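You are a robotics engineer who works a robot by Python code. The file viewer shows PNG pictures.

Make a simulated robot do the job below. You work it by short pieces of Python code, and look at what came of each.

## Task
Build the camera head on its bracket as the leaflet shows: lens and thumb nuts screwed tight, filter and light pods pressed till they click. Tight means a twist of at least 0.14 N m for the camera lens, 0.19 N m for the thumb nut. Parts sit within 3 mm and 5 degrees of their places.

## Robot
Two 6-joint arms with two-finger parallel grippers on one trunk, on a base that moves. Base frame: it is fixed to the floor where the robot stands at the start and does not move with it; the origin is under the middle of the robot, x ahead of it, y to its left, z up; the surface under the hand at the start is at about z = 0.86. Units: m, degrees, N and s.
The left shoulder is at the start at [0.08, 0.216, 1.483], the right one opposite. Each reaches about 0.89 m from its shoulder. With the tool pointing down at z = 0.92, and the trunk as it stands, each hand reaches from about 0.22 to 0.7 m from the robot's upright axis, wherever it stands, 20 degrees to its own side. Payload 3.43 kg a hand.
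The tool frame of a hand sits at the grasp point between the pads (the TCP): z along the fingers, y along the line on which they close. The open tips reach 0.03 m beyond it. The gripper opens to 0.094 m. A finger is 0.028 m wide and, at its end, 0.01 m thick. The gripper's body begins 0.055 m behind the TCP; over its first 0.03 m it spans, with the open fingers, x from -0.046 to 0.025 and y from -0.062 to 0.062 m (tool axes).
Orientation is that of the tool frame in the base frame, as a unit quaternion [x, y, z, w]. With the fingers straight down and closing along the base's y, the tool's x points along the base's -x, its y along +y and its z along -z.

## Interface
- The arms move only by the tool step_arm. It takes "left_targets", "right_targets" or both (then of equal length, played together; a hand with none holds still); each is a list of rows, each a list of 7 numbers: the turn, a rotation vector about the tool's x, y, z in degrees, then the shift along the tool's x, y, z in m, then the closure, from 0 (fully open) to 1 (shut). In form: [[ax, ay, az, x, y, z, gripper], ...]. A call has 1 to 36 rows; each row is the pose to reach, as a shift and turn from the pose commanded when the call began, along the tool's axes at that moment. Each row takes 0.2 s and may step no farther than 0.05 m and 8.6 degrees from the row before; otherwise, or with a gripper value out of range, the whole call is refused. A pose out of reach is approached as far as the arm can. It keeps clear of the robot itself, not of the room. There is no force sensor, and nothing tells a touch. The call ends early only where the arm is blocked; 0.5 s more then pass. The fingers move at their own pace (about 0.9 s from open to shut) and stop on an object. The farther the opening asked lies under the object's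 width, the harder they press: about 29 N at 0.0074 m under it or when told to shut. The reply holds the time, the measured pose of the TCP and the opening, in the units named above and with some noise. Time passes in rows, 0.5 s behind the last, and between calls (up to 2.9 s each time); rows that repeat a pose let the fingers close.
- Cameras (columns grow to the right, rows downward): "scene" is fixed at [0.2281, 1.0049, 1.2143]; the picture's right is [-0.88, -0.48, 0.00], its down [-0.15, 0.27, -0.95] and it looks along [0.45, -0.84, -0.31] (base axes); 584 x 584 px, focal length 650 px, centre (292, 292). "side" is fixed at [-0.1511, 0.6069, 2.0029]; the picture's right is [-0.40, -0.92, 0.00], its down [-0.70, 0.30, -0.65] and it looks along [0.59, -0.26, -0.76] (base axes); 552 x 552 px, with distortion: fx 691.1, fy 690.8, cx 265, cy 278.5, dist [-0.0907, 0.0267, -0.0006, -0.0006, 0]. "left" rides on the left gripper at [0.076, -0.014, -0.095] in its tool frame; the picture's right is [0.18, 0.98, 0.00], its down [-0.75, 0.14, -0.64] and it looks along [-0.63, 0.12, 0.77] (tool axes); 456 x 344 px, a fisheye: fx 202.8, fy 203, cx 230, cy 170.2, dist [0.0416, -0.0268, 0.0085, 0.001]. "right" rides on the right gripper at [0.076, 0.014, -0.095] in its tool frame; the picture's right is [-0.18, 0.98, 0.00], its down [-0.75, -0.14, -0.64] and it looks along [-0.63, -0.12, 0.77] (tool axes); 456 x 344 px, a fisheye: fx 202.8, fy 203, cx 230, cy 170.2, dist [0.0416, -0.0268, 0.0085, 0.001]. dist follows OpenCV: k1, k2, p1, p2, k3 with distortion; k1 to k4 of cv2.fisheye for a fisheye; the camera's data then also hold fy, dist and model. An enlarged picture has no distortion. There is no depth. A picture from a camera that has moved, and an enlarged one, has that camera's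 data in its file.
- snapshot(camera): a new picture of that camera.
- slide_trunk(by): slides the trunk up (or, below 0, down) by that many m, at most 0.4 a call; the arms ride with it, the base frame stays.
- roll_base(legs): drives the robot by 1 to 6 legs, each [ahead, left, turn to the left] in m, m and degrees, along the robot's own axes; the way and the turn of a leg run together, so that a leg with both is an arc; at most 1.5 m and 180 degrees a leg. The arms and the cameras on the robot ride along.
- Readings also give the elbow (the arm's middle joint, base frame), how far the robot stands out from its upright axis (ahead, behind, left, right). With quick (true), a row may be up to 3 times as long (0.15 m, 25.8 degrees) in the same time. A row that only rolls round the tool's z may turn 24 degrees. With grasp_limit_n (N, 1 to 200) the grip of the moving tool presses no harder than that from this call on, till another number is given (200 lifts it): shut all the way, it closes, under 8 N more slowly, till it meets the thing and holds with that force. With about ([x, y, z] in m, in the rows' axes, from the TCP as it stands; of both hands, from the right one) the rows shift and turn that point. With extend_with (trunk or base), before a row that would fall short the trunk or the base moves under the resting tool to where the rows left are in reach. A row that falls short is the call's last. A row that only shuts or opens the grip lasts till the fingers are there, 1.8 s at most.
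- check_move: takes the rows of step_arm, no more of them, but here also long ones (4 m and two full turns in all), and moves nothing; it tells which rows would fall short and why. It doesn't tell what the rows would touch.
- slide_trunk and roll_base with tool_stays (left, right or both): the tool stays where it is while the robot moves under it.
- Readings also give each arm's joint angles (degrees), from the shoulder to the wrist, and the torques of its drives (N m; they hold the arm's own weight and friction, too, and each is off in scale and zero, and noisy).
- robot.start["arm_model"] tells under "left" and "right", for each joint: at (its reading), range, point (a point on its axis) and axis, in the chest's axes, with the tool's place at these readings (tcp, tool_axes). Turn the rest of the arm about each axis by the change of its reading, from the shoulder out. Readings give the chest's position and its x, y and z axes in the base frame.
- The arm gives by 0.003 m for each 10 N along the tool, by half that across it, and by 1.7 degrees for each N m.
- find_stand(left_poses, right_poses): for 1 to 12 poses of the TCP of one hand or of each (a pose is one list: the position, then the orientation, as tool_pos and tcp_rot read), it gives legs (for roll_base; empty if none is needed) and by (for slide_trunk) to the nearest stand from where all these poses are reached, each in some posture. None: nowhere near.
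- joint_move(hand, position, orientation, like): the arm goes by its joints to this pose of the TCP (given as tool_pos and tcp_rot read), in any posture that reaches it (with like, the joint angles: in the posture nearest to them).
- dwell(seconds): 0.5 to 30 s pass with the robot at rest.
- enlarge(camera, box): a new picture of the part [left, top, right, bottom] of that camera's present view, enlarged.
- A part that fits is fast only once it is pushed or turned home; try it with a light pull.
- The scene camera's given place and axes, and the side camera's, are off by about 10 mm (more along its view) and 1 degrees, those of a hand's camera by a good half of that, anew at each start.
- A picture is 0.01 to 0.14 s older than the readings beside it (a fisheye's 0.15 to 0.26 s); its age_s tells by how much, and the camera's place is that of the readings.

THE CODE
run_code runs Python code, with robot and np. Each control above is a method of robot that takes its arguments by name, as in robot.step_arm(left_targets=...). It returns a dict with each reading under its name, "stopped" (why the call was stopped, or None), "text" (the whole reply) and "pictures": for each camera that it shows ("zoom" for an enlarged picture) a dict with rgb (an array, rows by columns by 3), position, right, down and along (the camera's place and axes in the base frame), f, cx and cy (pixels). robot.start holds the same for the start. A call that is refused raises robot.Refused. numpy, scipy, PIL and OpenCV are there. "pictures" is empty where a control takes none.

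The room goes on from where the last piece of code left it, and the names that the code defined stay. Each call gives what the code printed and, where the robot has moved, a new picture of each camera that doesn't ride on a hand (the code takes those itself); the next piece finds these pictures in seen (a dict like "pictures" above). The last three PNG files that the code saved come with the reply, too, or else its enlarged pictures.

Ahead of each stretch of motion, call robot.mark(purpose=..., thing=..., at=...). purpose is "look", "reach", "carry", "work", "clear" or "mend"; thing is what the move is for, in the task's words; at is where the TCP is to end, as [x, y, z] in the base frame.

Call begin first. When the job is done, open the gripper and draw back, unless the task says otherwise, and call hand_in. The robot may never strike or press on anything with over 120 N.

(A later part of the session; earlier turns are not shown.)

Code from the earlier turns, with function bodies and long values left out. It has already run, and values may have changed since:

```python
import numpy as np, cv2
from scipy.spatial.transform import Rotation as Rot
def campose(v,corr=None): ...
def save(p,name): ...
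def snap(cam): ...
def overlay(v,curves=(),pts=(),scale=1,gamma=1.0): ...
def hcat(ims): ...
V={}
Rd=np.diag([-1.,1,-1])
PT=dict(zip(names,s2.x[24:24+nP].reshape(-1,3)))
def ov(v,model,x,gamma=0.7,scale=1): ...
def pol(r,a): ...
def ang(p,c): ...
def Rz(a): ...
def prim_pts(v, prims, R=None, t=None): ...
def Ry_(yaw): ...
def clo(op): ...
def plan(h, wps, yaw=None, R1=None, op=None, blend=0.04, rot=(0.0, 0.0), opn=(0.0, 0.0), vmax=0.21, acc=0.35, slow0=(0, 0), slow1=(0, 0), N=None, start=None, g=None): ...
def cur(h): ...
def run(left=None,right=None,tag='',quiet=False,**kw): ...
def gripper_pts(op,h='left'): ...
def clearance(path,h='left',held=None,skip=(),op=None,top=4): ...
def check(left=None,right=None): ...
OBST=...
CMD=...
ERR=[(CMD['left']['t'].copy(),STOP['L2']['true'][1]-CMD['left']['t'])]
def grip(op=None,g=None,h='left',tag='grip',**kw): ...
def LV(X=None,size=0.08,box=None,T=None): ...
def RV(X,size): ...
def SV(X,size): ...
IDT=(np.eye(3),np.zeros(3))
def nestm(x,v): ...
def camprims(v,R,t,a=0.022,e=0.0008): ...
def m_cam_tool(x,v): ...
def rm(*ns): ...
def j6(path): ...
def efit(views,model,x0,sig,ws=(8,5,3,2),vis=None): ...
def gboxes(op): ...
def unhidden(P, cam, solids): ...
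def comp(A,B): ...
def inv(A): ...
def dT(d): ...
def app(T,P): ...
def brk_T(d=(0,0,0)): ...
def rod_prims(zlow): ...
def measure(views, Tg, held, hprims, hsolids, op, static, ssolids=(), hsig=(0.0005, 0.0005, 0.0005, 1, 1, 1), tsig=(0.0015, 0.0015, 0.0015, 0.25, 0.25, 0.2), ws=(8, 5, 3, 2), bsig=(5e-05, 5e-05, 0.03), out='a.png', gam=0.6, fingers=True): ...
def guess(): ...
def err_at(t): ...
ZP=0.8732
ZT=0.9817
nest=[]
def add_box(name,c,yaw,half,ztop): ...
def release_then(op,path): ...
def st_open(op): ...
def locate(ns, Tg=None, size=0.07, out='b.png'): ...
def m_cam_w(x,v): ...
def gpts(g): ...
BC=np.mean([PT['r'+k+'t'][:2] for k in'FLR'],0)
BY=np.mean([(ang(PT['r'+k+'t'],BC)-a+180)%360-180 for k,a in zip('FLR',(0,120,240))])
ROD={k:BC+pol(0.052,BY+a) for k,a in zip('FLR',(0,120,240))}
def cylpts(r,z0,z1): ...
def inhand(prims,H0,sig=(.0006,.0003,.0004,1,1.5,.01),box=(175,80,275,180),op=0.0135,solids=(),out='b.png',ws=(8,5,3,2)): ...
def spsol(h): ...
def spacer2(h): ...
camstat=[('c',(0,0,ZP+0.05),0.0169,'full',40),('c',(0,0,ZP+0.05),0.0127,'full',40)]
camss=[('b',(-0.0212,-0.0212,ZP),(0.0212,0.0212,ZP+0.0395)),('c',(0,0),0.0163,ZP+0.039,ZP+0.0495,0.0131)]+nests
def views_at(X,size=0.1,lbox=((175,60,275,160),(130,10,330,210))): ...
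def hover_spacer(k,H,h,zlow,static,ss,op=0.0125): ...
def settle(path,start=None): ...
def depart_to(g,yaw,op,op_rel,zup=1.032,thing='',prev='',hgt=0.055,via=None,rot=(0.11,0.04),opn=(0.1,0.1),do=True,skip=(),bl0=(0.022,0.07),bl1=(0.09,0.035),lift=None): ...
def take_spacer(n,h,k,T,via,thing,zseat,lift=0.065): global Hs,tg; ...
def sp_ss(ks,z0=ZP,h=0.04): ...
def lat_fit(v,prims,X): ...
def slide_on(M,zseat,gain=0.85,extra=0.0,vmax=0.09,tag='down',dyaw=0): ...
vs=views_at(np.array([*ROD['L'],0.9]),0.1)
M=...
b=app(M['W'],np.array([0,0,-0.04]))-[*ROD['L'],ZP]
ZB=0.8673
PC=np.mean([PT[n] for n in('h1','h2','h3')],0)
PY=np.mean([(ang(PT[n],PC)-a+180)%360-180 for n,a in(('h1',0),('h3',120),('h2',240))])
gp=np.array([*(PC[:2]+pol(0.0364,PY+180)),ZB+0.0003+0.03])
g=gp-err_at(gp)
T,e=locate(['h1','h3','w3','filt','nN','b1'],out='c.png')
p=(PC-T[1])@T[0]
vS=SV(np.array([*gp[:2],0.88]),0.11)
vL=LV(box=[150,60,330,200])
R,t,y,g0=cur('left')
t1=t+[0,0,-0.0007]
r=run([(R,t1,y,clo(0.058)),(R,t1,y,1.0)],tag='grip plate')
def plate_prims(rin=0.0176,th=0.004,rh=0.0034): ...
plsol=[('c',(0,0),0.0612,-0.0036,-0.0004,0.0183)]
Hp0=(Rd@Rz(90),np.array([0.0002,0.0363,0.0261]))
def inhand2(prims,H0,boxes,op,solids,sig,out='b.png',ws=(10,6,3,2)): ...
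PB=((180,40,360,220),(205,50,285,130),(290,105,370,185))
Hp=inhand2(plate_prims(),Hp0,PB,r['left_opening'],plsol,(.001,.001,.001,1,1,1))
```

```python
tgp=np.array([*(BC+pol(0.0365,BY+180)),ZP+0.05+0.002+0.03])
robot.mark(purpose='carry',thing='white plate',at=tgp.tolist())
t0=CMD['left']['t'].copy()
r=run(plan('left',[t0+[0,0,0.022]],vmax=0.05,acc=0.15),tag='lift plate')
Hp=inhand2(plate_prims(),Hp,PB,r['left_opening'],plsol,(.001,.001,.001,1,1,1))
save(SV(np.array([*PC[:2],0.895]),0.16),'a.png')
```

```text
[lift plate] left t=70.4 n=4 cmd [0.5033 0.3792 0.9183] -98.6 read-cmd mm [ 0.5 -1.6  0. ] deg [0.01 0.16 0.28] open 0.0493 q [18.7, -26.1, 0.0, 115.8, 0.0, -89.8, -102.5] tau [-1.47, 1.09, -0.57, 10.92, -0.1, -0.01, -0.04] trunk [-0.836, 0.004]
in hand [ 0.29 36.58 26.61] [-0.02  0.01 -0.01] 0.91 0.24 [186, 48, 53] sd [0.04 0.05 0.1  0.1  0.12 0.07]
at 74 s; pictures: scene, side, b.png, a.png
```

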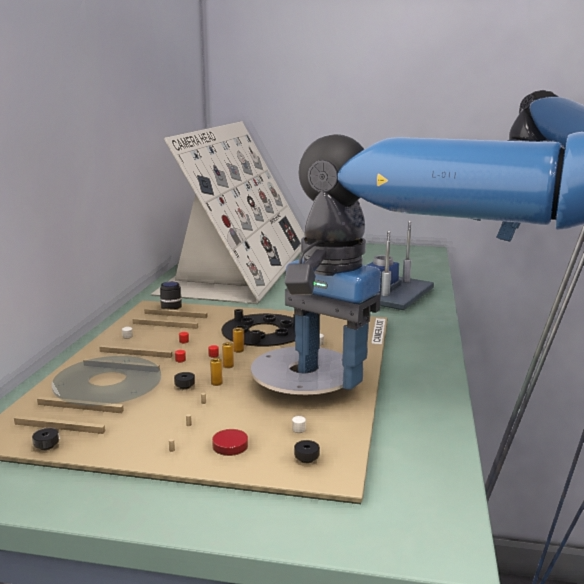

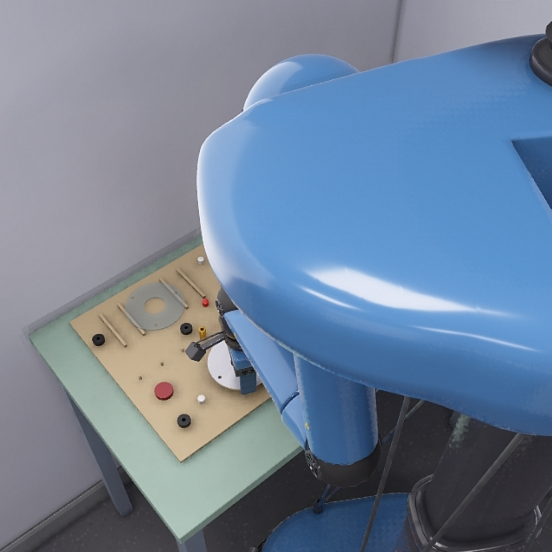

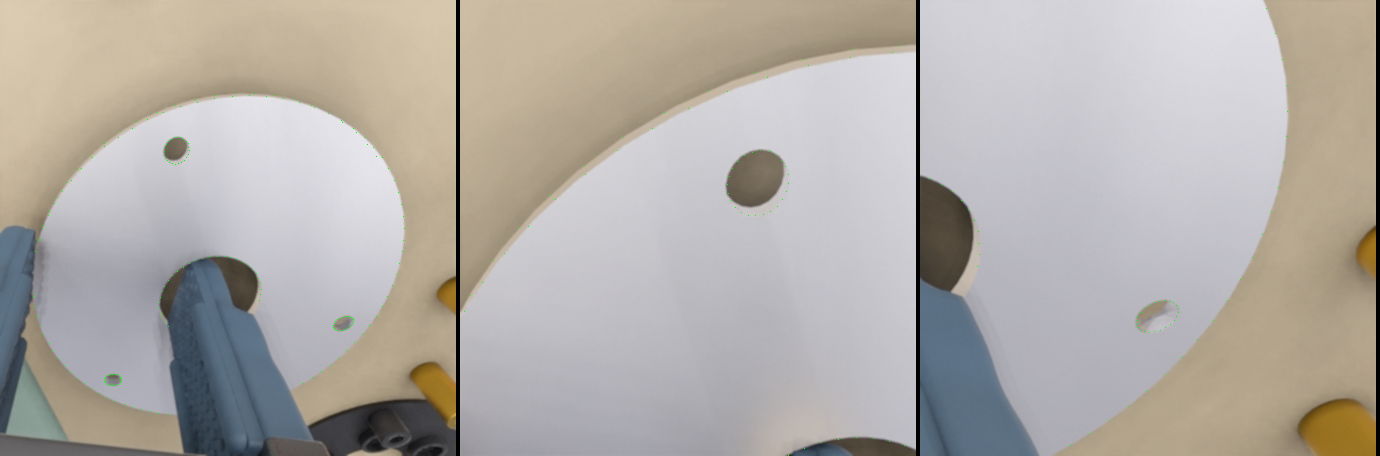

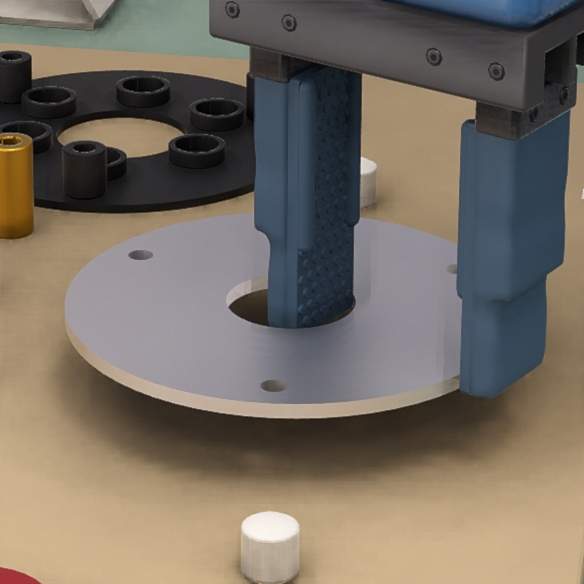

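```python
rm('plate')
def wyaw(R): return np.degrees(np.arctan2(R[1,0],R[0,0]))
def disc_pts(H,r=0.062,zs=(0,-0.004)): return app(H,np.array([(*pol(rr,a),z) for rr in np.linspace(0.02,r,9) for a in range(0,360,6) for z in zs]))
def plate_target(H,th,want_yaw,gap=0.003):
    y0=CMD['left']['yaw']; dy=(want_yaw-wyaw(CMD['left']['R']@H[0])+180)%360-180; Rt=Ry_(y0+dy)
    t=np.array([*BC,ZT+gap+th])-Rt@H[1]; return t-err_at(t),y0+dy
tg,yw=plate_target(Hp,0.004,BY); t0=CMD['left']['t'].copy()
pl=settle(plan('left',[t0+[0,0,0.06],(0.535,0.12,1.028),tg+[0,0,0.011],tg],yaw=yw,blend=[(0.05,0.07),(0.07,0.06),(0.015,0.007)],rot=(0.03,0.05),slow1=(0.008,0.03),vmax=0.17,acc=0.25))
print(len(pl),tg,yw,clearance(pl,held=disc_pts(Hp),op=0.05,top=6),j6(pl))
r=run(pl,tag='plate hover')
def hover_plate(H,prims,sol,th,op,zlow,static,ss,lboxes,hsig=(.0002,.0002,.0003,.2,.2,.15),yaw0=0):
    X=np.array([*BC,ZT]); vs=[SV(X,0.15),RV(np.array([*ROD['R'],ZT])*0.7+X*0.3,0.12),RV(np.array([*ROD['L'],ZT-0.012]),0.05)]+[LV(box=list(b)) for b in lboxes]
    M=measure(vs,guess(),H,prims,sol,op,rod_prims(zlow)+static,ss,hsig=hsig)
    o=np.array([app(M['W'],np.array([*pol(0.052,a+yaw0),-th]))-[*ROD[k],ZT] for k,a in zip('FLR',(0,120,240))]); print('holes - tips mm',(o*1000).round(2).tolist())
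    M['off']=o.mean(0); M['dyaw']=(M['yaw']+yaw0-BY+180)%360-180; print('mean',(M['off']*1000).round(2),'yaw',round(M['dyaw'],2)); return M
M=hover_plate(Hp,plate_prims(),plsol,0.004,0.0495,[ZP+0.04]*3,camstat,camss+sp_ss('FLR'),PB)
```

```text
20 [ 0.54692605 -0.02373069  1.01460525] -94.05176077817272 [('held:rodL', np.float64(2.1), 19), ('held:rodF', np.float64(2.3), 19), ('held:rodR', np.float64(2.4), 19), ('hand:rodL', np.float64(14.9), 13), ('hand:rodR', np.float64(31.7), 19), ('held:w3', np.float64(33.4), 0)] j4 min 90 j6 min -112.5 j7 -103..-35
[plate hover] left t=80.7 n=20 cmd [ 0.5469 -0.0237  1.0146] -94.1 read-cmd mm [ 0.6 -1.4  0.9] deg [-0.16  0.17 -0.08] open 0.0492 q [-44.2, 16.6, 0.0, 89.6, 0.2, -106.0, -35.3] tau [-0.67, 13.02, -0.54, 10.91, -0.12, 0.06, -0.11] trunk [-0.836, 0.004]
fit 0.93 0.27 [345, 303, 29, 199, 67, 56] | tool-cmd mm [ 1.13 -1.53  0.36] deg [ 0.07 -0.03  0.08] sd [0.1  0.14 0.14] | right [-0.18 -0.16  0.49] | bracket [-0.01  0.02] 0.0
   held in tool [ 0.3  36.64 26.65] d [ 0.03 -0.01  0.02] | world [584.64 -27.46 988.33] tilt [-0.14  0.  ] yaw -4.24
holes - tips mm [[0.21, -0.08, 2.64], [0.15, -0.16, 2.52], [0.25, -0.17, 2.74]]
mean [ 0.2  -0.14  2.63] yaw 0.06
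at 85 s; pictures: scene, side, a.png
```

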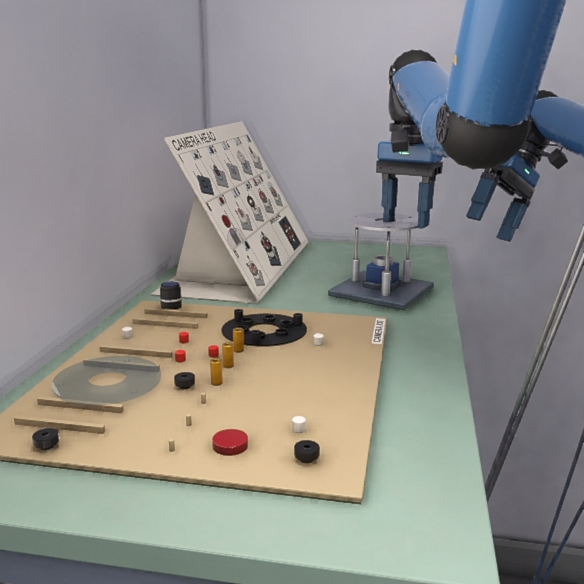

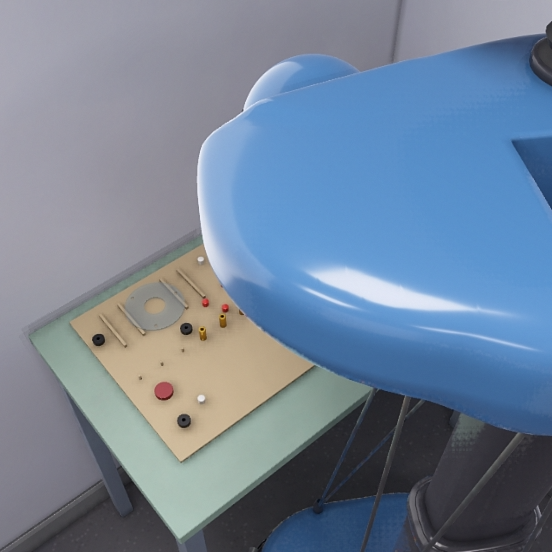

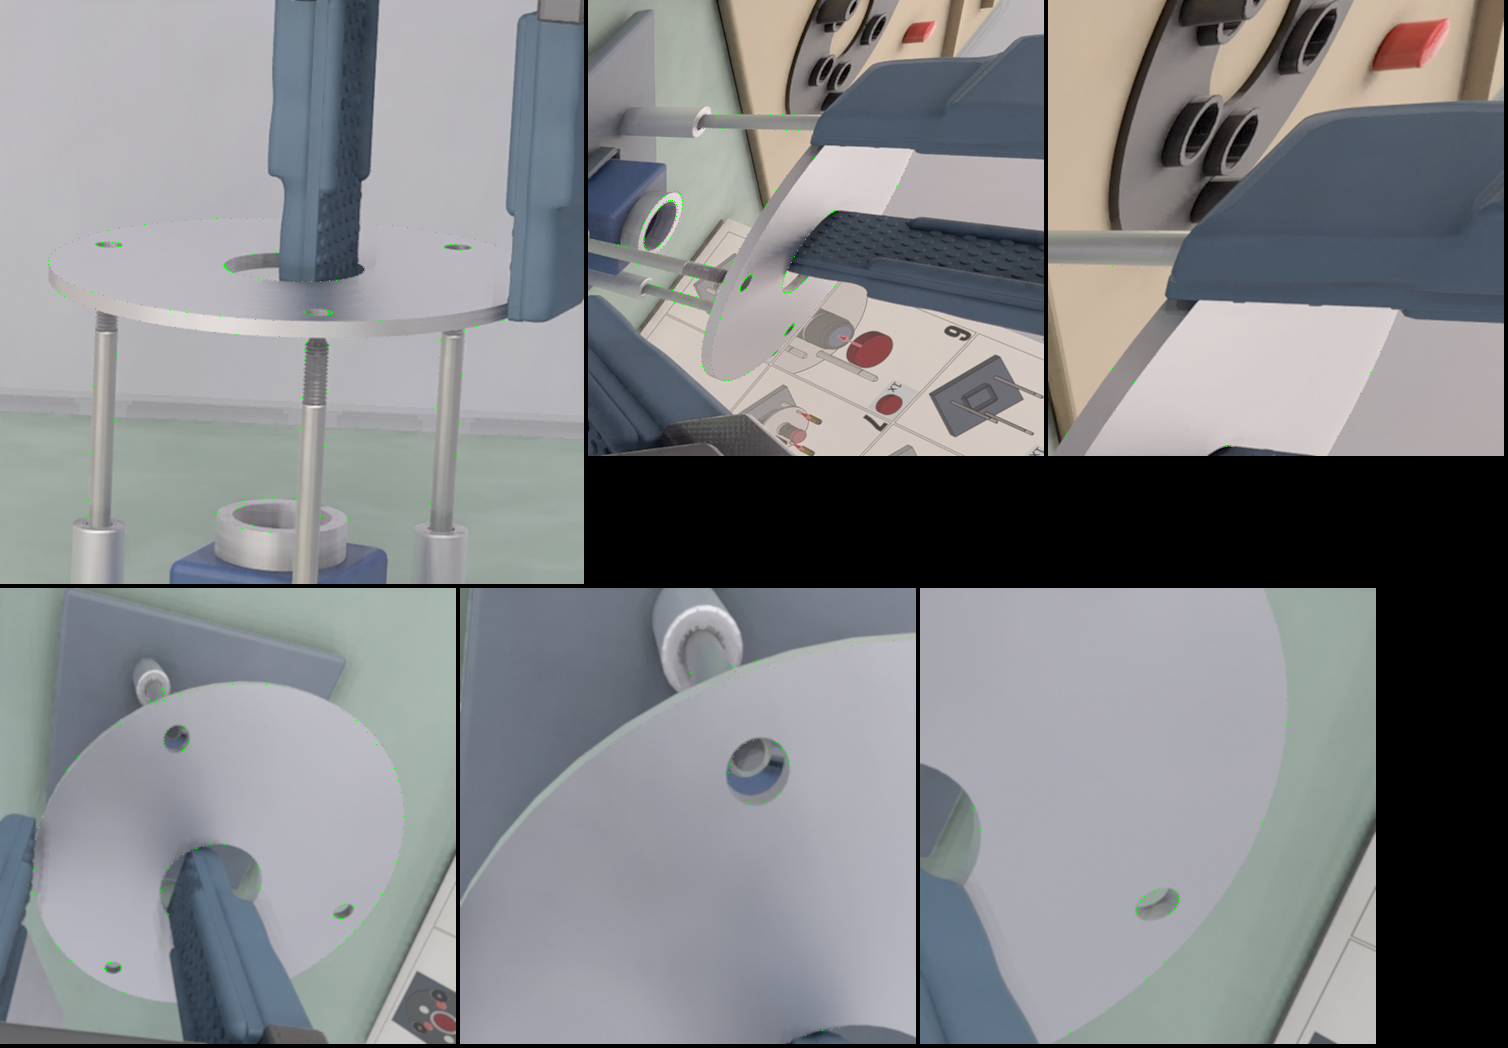

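```python
ERR.append((CMD['left']['t'].copy(),M['e']))
r=slide_on(M,ZP+0.05+0.0003,gain=0.6,vmax=0.05,tag='plate down')
X=np.array([*BC,0.93]); vs=[SV(X,0.15),RV(X,0.15)]+[LV(box=list(b)) for b in PB]
M=measure(vs,guess(),M['H'],plate_prims(),plsol,0.0495,rod_prims([ZP+0.058]*3)+nest,camss+sp_ss('FLR'),hsig=(.0003,.0003,.0006,1,1,.3))
print('plate bottom over seat',(M['W'][1]-[*BC,ZP+0.044])*1000)
```

```text
[plate down] left t=90.0 n=11 cmd [ 0.5468 -0.0236  0.9538] -94.1 read-cmd mm [-0.  -2.5  1.6] deg [-0.08  0.08 -0.08] open 0.0492 q [-44.3, 15.8, 0.0, 79.9, 0.2, -95.6, -35.2] tau [-0.15, 12.82, -0.57, 10.53, -0.07, 0.17, -0.11] trunk [-0.836, 0.004]
fit 0.93 0.26 [325, 196, 256, 88, 58] | tool-cmd mm [ 0.78 -1.75  1.33] deg [-0.06  0.07 -0.1 ] sd [0.07 0.1  0.11] | right [0.07 0.11 0.46] | bracket [-0.03 -0.  ] 0.01
   held in tool [ 0.28 36.58 26.64] d [-0.05  0.13 -0.19] | world [584.05 -27.79 928.41] tilt [-0.14  0.05] yaw -4.23
plate bottom over seat [-0.38947062 -0.45948017 11.21464186]
at 94 s; pictures: scene, side, a.png
```

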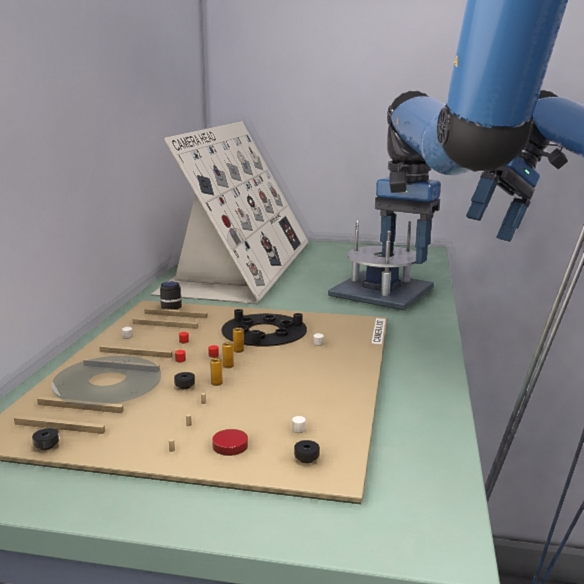

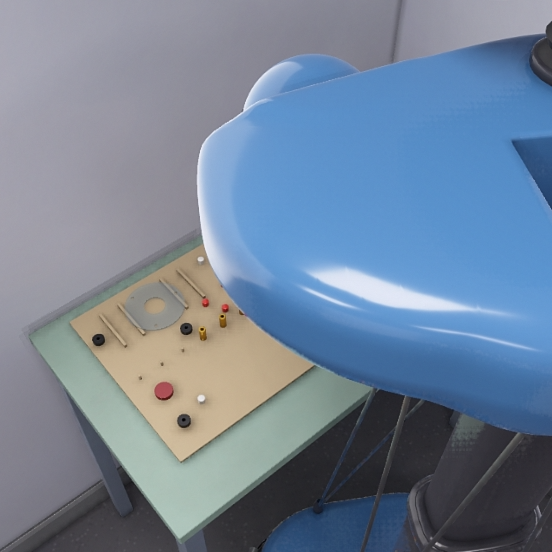

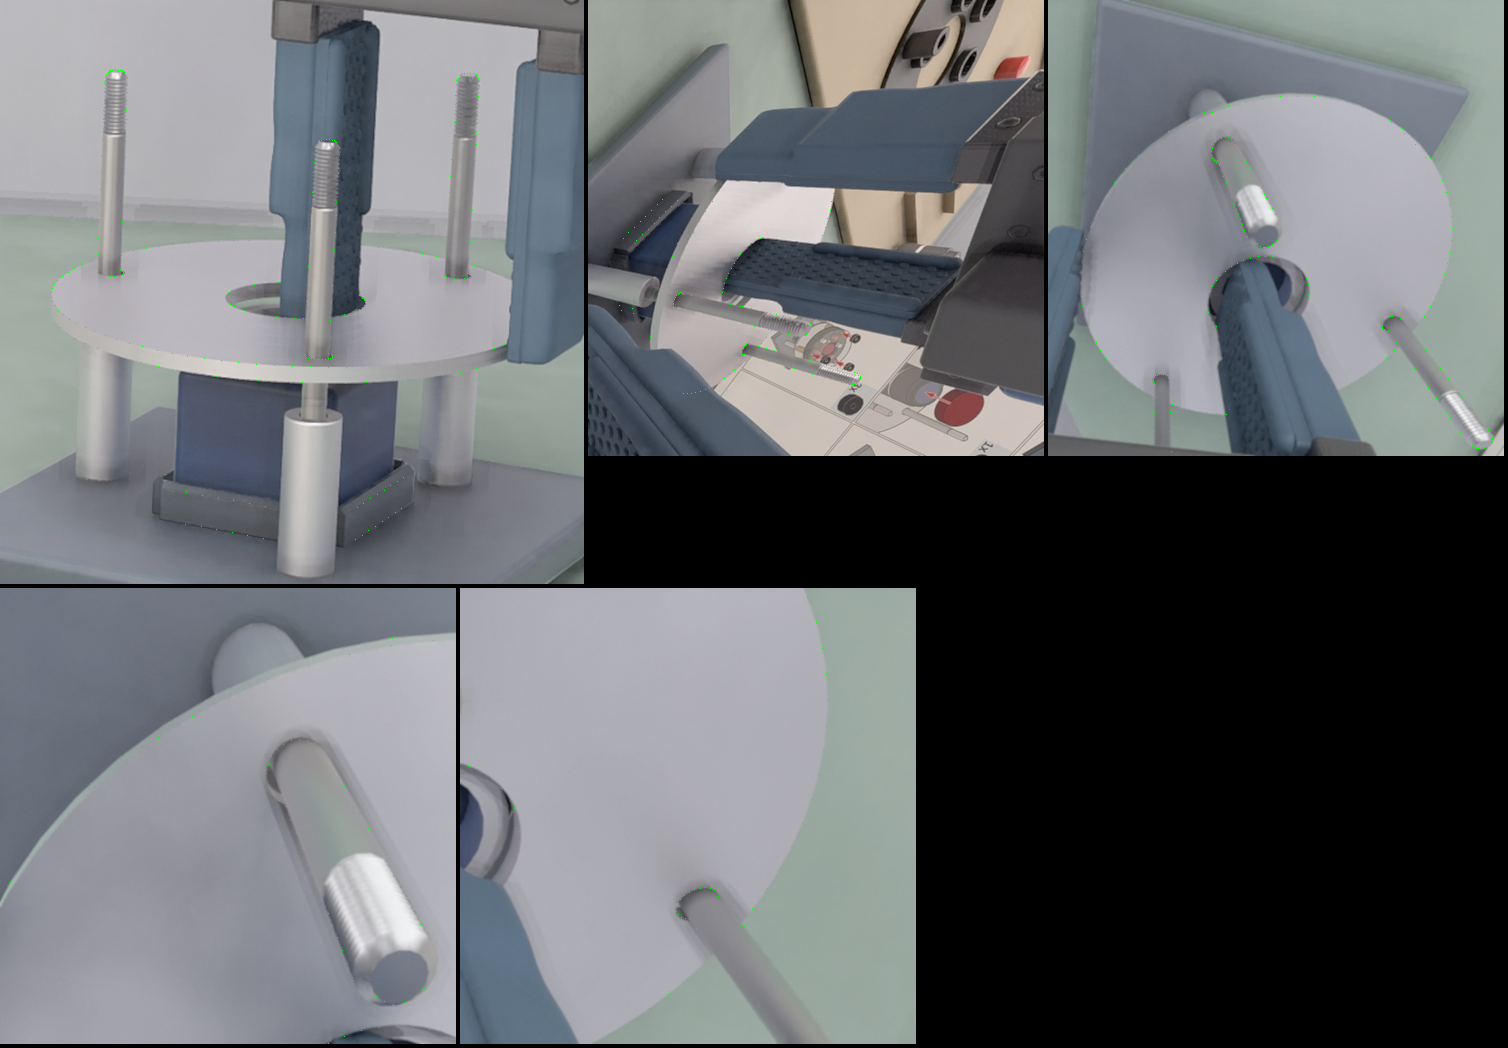

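```python
ERR.append((CMD['left']['t'].copy(),M['e']))
R,t,y,g0=cur('left'); t1=t+[0.00045,0.00045,-0.0003]; t2=t+[0.00045,0.00045,-0.0016]
r=run([(R,t1,y,1.0),(R,t2,y,1.0)],tag='plate centre')
robot.mark(purpose='clear',thing='white plate',at=t2.tolist())
r=grip(op=0.06,tag='release')
X=np.array([*BC,0.92]); vs=[SV(X,0.15),RV(X,0.15)]
def m_pl(x,v): return prim_pts(v,plate_prims(),Rot.from_euler('xyz',x[3:6],degrees=True).as_matrix(),x[:3])
x,q=efit(vs,m_pl,[*BC,ZP+0.044,0,0,BY],[.001,.001,.001,1,1,.5]); print((x[:3]-[*BC,ZP+0.044])*1000,x[3:],q['inl'])
save(hcat([ov(v,m_pl,x) for v in vs]),'a.png')
```

```text
[plate centre] left t=96.3 n=2 cmd [ 0.5473 -0.0232  0.9522] -94.1 read-cmd mm [ 0.9 -0.9  1.9] deg [-0.08  0.08 -0.08] open 0.0492 q [-44.1, 15.8, 0.0, 79.7, 0.2, -95.3, -35.3] tau [-0.81, 13.51, -0.5, 10.39, -0.12, 0.24, -0.1] trunk [-0.836, 0.004]
[release] left t=97.7 n=1 cmd [ 0.5473 -0.0232  0.9522] -94.1 read-cmd mm [ 0.6 -0.5  1.8] deg [-0.16  0.17 -0.08] open 0.0602 q [-44.1, 15.7, 0.0, 79.8, 0.2, -95.4, -35.4] tau [-0.67, 12.05, -0.39, 10.18, -0.05, 0.01, -0.09] trunk [-0.836, 0.004]
[-0.34760756  0.12178079  0.13920171] [ 0.00006874 -0.03994598 -4.24458023] 0.84
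at 98 s; pictures: scene, side, a.png
```

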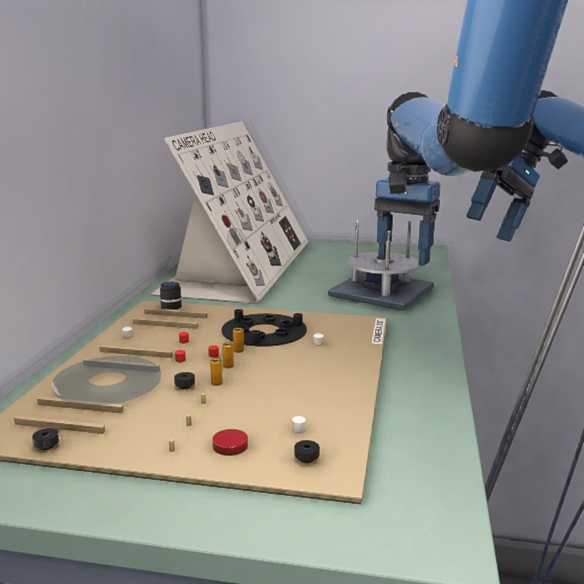

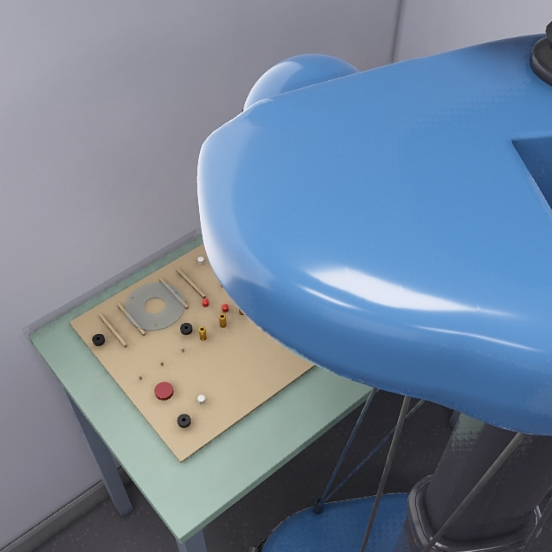

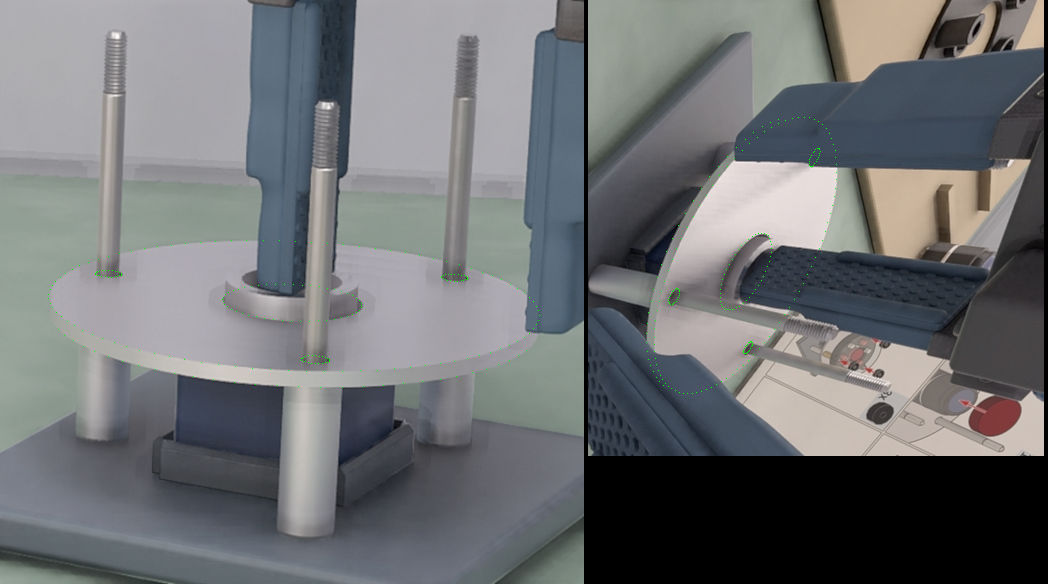

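```python
for k in list(OBST):
    if k.startswith(('cb','sp')): rm(k)
OBST['wplate']=(*BC,0.062,ZP+0.044)
a,b,c=np.array([0.747,0.118,0.862]),np.array([0.855,-0.29,0.862]),np.array([0.89,0.161,1.125])
LEAF=np.array([a+(b-a)*u+(c-a)*w for u in np.r_[0,0.02,0.05,np.linspace(0.1,1,12)] for w in np.linspace(0,1,40)])
_gp=gripper_pts
def gripper_pts(op,h='left'):
    P=list(_gp(op,h))
    for z in np.linspace(-0.055,-0.11,5):
        for x in np.linspace(-0.046,0.026,7):
            for y in(-1,1): P+= [(x,y*(0.062 if x>-0.02 and op>0.07 else 0.055),z)]*3
        for y in np.linspace(-0.05,0.05,7): P+=[(-0.046,y,z)]*3
    for a_ in range(0,360,20):
        for z,rr in((-0.12,0.045),(-0.14,0.045),(-0.17,0.045),(-0.19,0.052),(-0.21,0.052),(-0.23,0.048)): P+=[(*pol(rr,a_),z)]*3
    return np.array(P)
print(PT['lens'])
vS=SV(PT['lens']-[0,0,0.02],0.09); vR=RV(PT['lens']-[0,0,0.02],0.09); vD=V['lensD']
def lens_prims(x): return [('c',(0,0,0),x[0],'full',40),('c',(0,0,-0.0003),x[1]-0.0004,'far',40),('s',(0,0),x[1],-x[2]+0.001,-0.002,4),('c',(0,0,-x[2]),x[3]-0.0003,'near',40),('s',(0,0),x[3],-x[4]+0.002,-x[2]-0.002,12),('c',(0,0,-x[4]),x[3]-0.0003,'near',40),('c',(0,0,-x[5]),x[3]+0.0002,'near',40),('c',(0,0,-x[5]-x[6]),x[3]+0.0002,'near',40)]
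m=lambda x,v: prim_pts(v,lens_prims(x[3:]),None,x[:3])
x,q=efit([vS,vR,vD],m,[*PT['lens'],0.0116,0.0146,0.006,0.0166,0.037,0.0225,0.002],[.001,.001,.001,.0005,.0005,.001,.0005,.002,.002,.0005]); print((x*1000).round(2),q['inl']); LD=x[3:]; LP=x[:3]
save(hcat([ov(v,m,x,0.55) for v in(vS,vR,vD)]),'a.png')
gp=np.array([*LP[:2],0.9155]); g=gp-err_at(gp)
for yw in(-45,-15,15):
    t0=CMD['left']['t']; pl=plan('left',[(t0[0],t0[1],1.03),(0.68,0.17,1.0),g+[-0.012,0.004,0.04],g],yaw=yw,op=0.048,blend=[(0.022,0.05),(0.08,0.08),(0.06,0.025)],rot=(0.09,0.05),opn=(0.1,0.1),slow1=(0.012,0.06))
    print(yw,len(pl),clearance(pl,top=6,skip=('wplate','camring')),j6(pl))
print(check(pl))
```

```text
[0.84208211 0.22888918 0.90947516]
[842.57 228.65 909.37  11.49  14.38   6.11  16.35  38.42  21.98   2.21] 0.87
-45 17 [('hand:lens', np.float64(0.6), 14), ('hand:rodL', np.float64(9.3), 5), ('hand:leaflet', np.float64(13.6), 16), ('hand:rodR', np.float64(27.5), 0), ('hand:rodF', np.float64(35.9), 4), ('hand:v1', np.float64(61.4), 12)] j4 min 37 j6 min -108.5 j7 -42..-29
-15 19 [('hand:lens', np.float64(5.3), 16), ('hand:rodL', np.float64(9.0), 5), ('hand:leaflet', np.float64(11.4), 15), ('hand:rodR', np.float64(27.7), 0), ('hand:rodF', np.float64(35.6), 4), ('hand:v1', np.float64(66.3), 13)] j4 min 37 j6 min -108.5 j7 -40..0
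15 23 [('hand:lens', np.float64(3.3), 20), ('hand:rodL', np.float64(8.8), 5), ('hand:leaflet', np.float64(20.0), 18), ('hand:rodR', np.float64(27.6), 0), ('hand:rodF', np.float64(35.8), 4), ('hand:v1', np.float64(62.2), 18)] j4 min 37 j6 min -108.5 j7 -39..30
every row is in reach
at 98 s; pictures: scene, side, a.png
```

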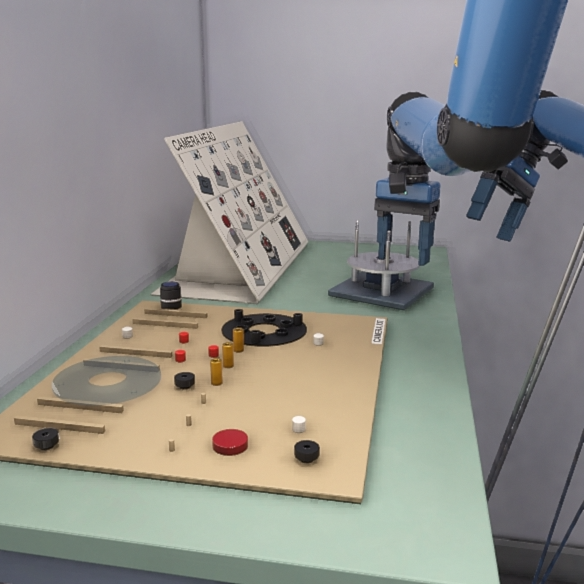

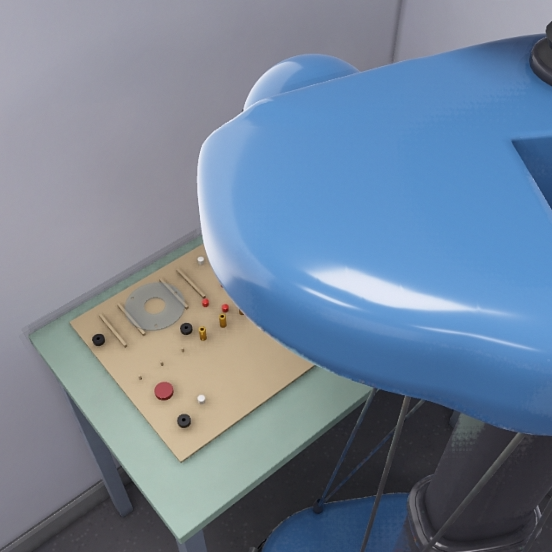

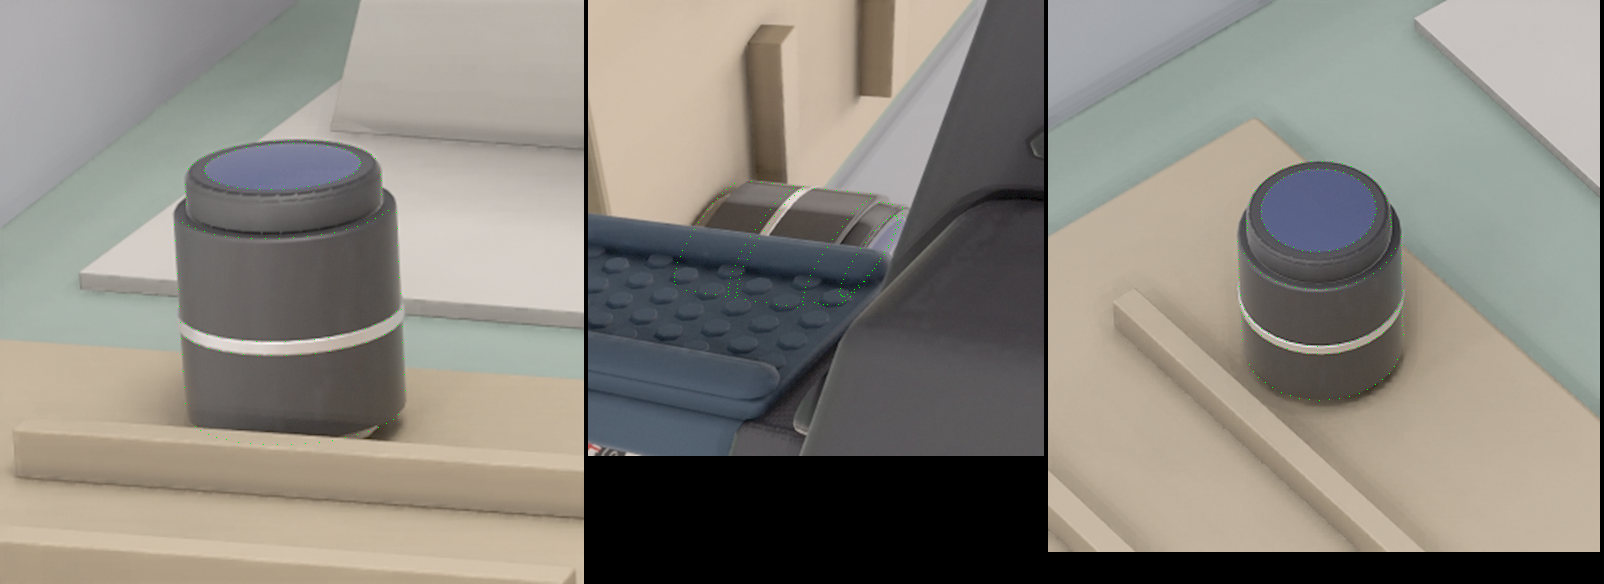

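```python
best=None
for yw in(8,15,22):
    t0=CMD['left']['t']; pl=settle(plan('left',[(t0[0],t0[1],1.034),(0.68,0.18,1.0),g+[*pol(0.014,yw+180),0.036],g],yaw=yw,op=0.05,blend=[(0.022,0.05),(0.08,0.08),(0.06,0.025)],rot=(0.085,0.05),opn=(0.1,0.1),slow1=(0.012,0.06)))
    cl=clearance(pl,top=3,skip=('wplate','camring')); print(yw,len(pl),cl,j6(pl))
    if yw==15: best=pl
robot.mark(purpose='reach',thing='lens',at=g.tolist())
r=run(best,tag='to lens')
lsol=[('c',(0,0),0.0159,-0.038,-0.0066),('c',(0,0),0.0138,-0.007,-0.0005)]
T0=guess(); Hl=inhand2(lens_prims(LD),(Rd.copy(),(LP-T0[1])@T0[0]),((170,80,290,200),),r['left_opening'],lsol,(.002,.002,.002,.2,.2,.01),ws=(14,8,5,3,2))
save(hcat([SV(LP,0.12),snap('left')]),'a.png')
```

```text
8 24 [('hand:lens', np.float64(7.6), 19), ('hand:rodL', np.float64(12.1), 6), ('hand:leaflet', np.float64(17.4), 17)] j4 min 37 j6 min -109.1 j7 -39..24
15 25 [('hand:lens', np.float64(7.9), 22), ('hand:rodL', np.float64(11.8), 6), ('hand:leaflet', np.float64(19.5), 18)] j4 min 37 j6 min -109.1 j7 -38..31
22 25 [('hand:lens', np.float64(7.4), 20), ('hand:rodL', np.float64(11.8), 5), ('hand:leaflet', np.float64(21.5), 20)] j4 min 37 j6 min -109.2 j7 -39..38
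[to lens] left t=102.8 n=25 cmd [0.8423 0.2295 0.9148] 15.0 read-cmd mm [ 0.1 -2.7  3. ] deg [ 0.23  0.03 -0.18] open 0.0503 q [0.2, 37.3, 0.0, 37.9, -0.2, -75.3, 29.4] tau [-1.06, 17.43, -0.4, 10.06, -0.15, 0.01, -0.05] trunk [-0.836, 0.004]
in hand [-0.11 -1.24  8.2 ] [ 0.11 -0.   -0.  ] 0.74 0.59 [161] sd [0.14 0.06 0.21 0.15 0.16 0.01]
at 103 s; pictures: scene, side, b.png, a.png
```

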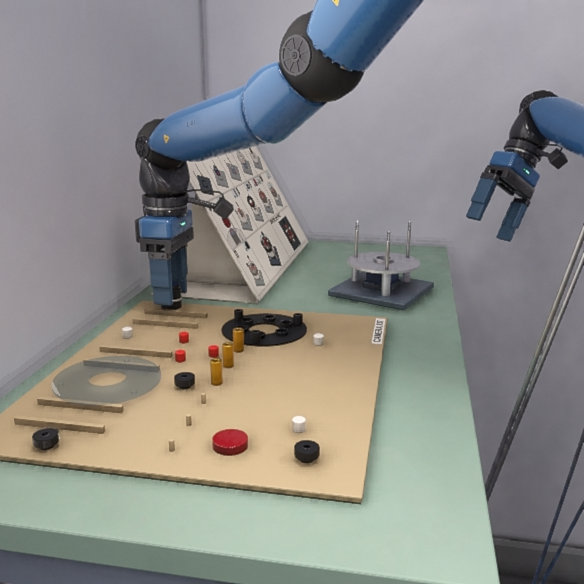

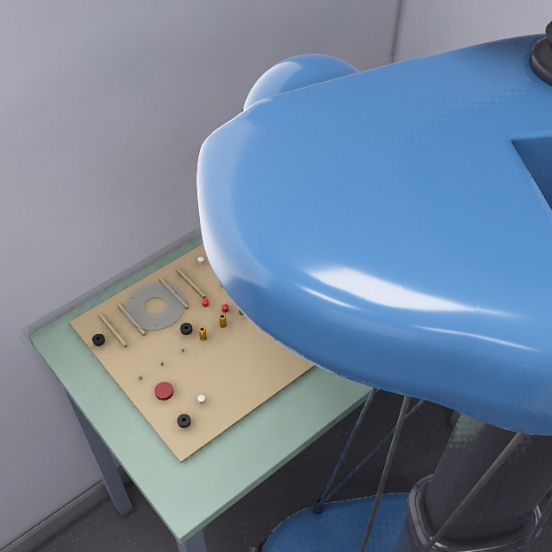

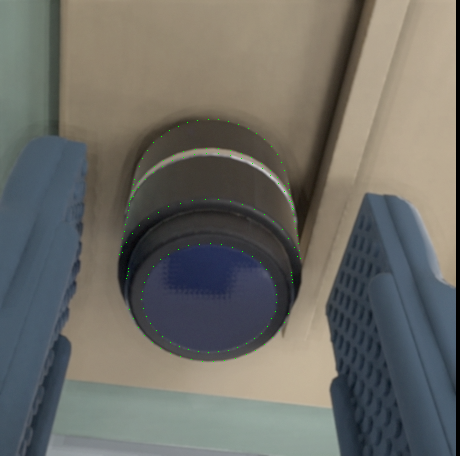

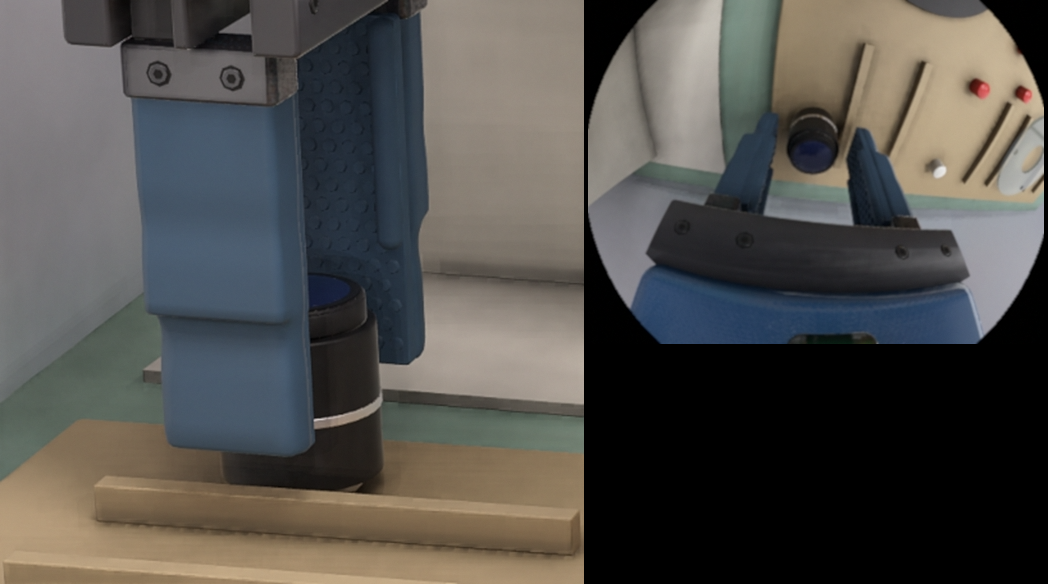

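```python
ERR.append((CMD['left']['t'].copy(),LP-CMD['left']['R']@Hl[1]-CMD['left']['t'])); print(ERR[-1][1]*1000)
R,t,y,g0=cur('left'); t1=t+R@[0,-0.001,0]
r=run([(R,t1,y,clo(0.044)),(R,t1,y,1.0)],tag='grip lens')
Hl=inhand2(lens_prims(LD),(Rd.copy(),Hl[1]*[1,0,1]),((170,80,290,200),),r['left_opening'],lsol,(.001,.0005,.001,.7,.7,.01))
rm('lens')
lpts=np.vstack([cylpts(0.0165,0.014,0.0465),cylpts(0.0125,0.046,0.0505)])
t0=CMD['left']['t'].copy(); YL=112; tg=np.array([*BC,ZP+0.05+0.003+0.042])-Ry_(YL)@Hl[1]; tg=tg-err_at(tg)
pl=settle(plan('left',[t0+[0,0,0.036],(0.68,0.17,1.01),(tg[0]+0.008,tg[1]+0.02,1.045),tg+[0,0,0.05],tg],yaw=YL,blend=[(0.02,0.05),(0.08,0.08),(0.04,0.015),(0.01,0.01)],rot=(0.09,0.07),slow1=(0.008,0.03)))
print(len(pl),tg,clearance(pl,held=lpts,op=0.033,top=7),j6(pl))
```

```text
[-0.21016978  0.30717829  2.77422047]
[grip lens] left t=104.5 n=2 cmd [0.8426 0.2285 0.9148] 15.0 read-cmd mm [-0.  -0.9  0.9] deg [ 0.24 -0.08 -0.18] open 0.0313 q [0.1, 37.6, 0.0, 37.3, -0.2, -74.9, 29.5] tau [-0.63, 17.65, -0.57, 10.1, -0.04, -0.01, -0.11] trunk [-0.836, 0.004]
in hand [-0.27 -0.22  7.07] [ 0.25  0.45 -0.  ] 0.72 0.51 [139] sd [0.17 0.09 0.23 0.26 0.24 0.01]
24 [ 0.58366234 -0.02629442  0.97483781] [('held:camring', np.float64(1.1), 23), ('held:wplate', np.float64(7.1), 23), ('hand:rodF', np.float64(14.7), 20), ('hand:rodR', np.float64(16.2), 20), ('hand:leaflet', np.float64(18.9), 3), ('hand:camring', np.float64(21.6), 23), ('held:rodL', np.float64(22.8), 16)] j4 min 40 j6 min -110.1 j7 29..167
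at 105 s; pictures: scene, side, b.png
```

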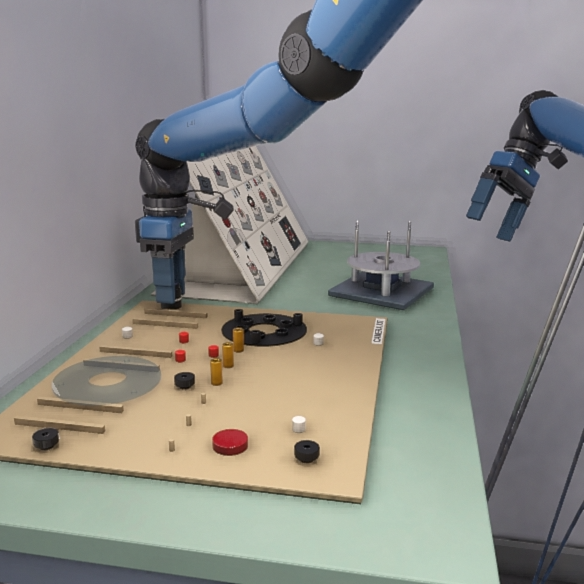

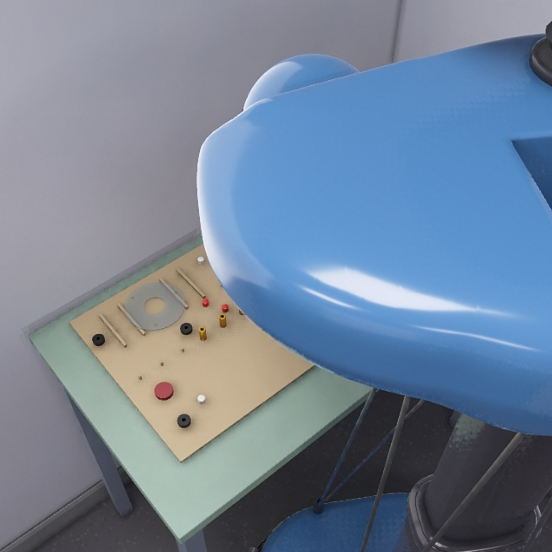

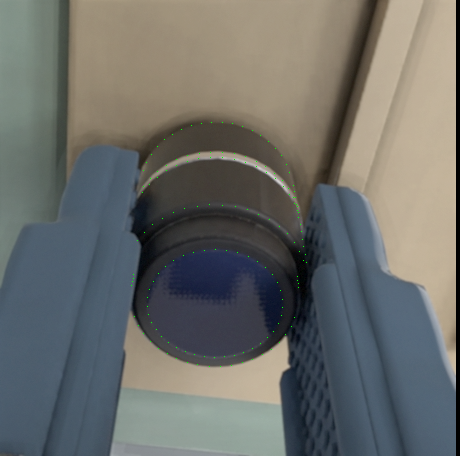

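```python
ERR[-1]=(ERR[-1][0],np.array([-0.0002,0.0003,0.0016]))
tg=tg+[0,0,0.001]
pl=settle(plan('left',[t0+[0,0,0.036],(0.68,0.17,1.01),(tg[0]+0.008,tg[1]+0.02,1.045),tg+[0,0,0.05],tg],yaw=YL,blend=[(0.02,0.05),(0.08,0.08),(0.04,0.015),(0.01,0.01)],rot=(0.09,0.07),slow1=(0.008,0.03)))
robot.mark(purpose='carry',thing='lens',at=(tg-[0,0,0.004]).tolist())
r=run(pl,tag='lens hover')
ZW=ZP+0.044
wstat=[('c',(-0.0003,0.0001,ZW),0.062,'full',90),('c',(-0.0003,0.0001,ZW-0.004),0.062,'near',60)]
wss=[('c',(0,0),0.0612,ZW-0.0036,ZW-0.0004,0.0)]+camss+sp_ss('FLR')
X=np.array([*BC,0.935]); vs=[SV(X,0.12),RV(X,0.1),LV(box=[170,70,290,190]),LV(box=[110,20,350,220])]
M=measure(vs,guess(),Hl,lens_prims(LD),lsol,0.0315,rod_prims([ZW]*3)+camstat+wstat,wss,hsig=(.0003,.0002,.0003,.5,.5,.01))
print('bottom - ring top',((app(M['W'],np.array([0,0,-0.042]))-[*BC,ZP+0.05])*1000).round(2))
save(hcat([overlay(SV(np.array([*BC,0.928]),0.06),gamma=0.55),overlay(RV(np.array([*BC,0.928]),0.05),gamma=0.55)]),'b.png')
```

```text
[lens hover] left t=109.6 n=24 cmd [ 0.5837 -0.0263  0.9758] 112.0 read-cmd mm [-0.6 -1.2  2.4] deg [ 0.    0.   -0.08] open 0.0313 q [-40.8, 19.6, 0.0, 78.4, -0.1, -98.0, 167.4] tau [-0.71, 14.18, -0.46, 10.42, -0.1, 0.22, -0.09] trunk [-0.836, 0.004]
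fit 0.81 0.48 [378, 255, 191, 394] | tool-cmd mm [-0.48 -0.84  2.13] deg [0.17 0.06 0.11] sd [0.08 0.1  0.11] | right [-0.03  0.01  0.31] | bracket [-0.01 -0.02] 0.02
   held in tool [-0.34 -0.23  7.  ] d [-0.08  0.57  0.  ] | world [583.26 -26.71 970.96] tilt [-0.71 -0.48] yaw 112.11
bottom - ring top [-0.83  0.1   5.77]
at 110 s; pictures: scene, side, a.png, b.png
```

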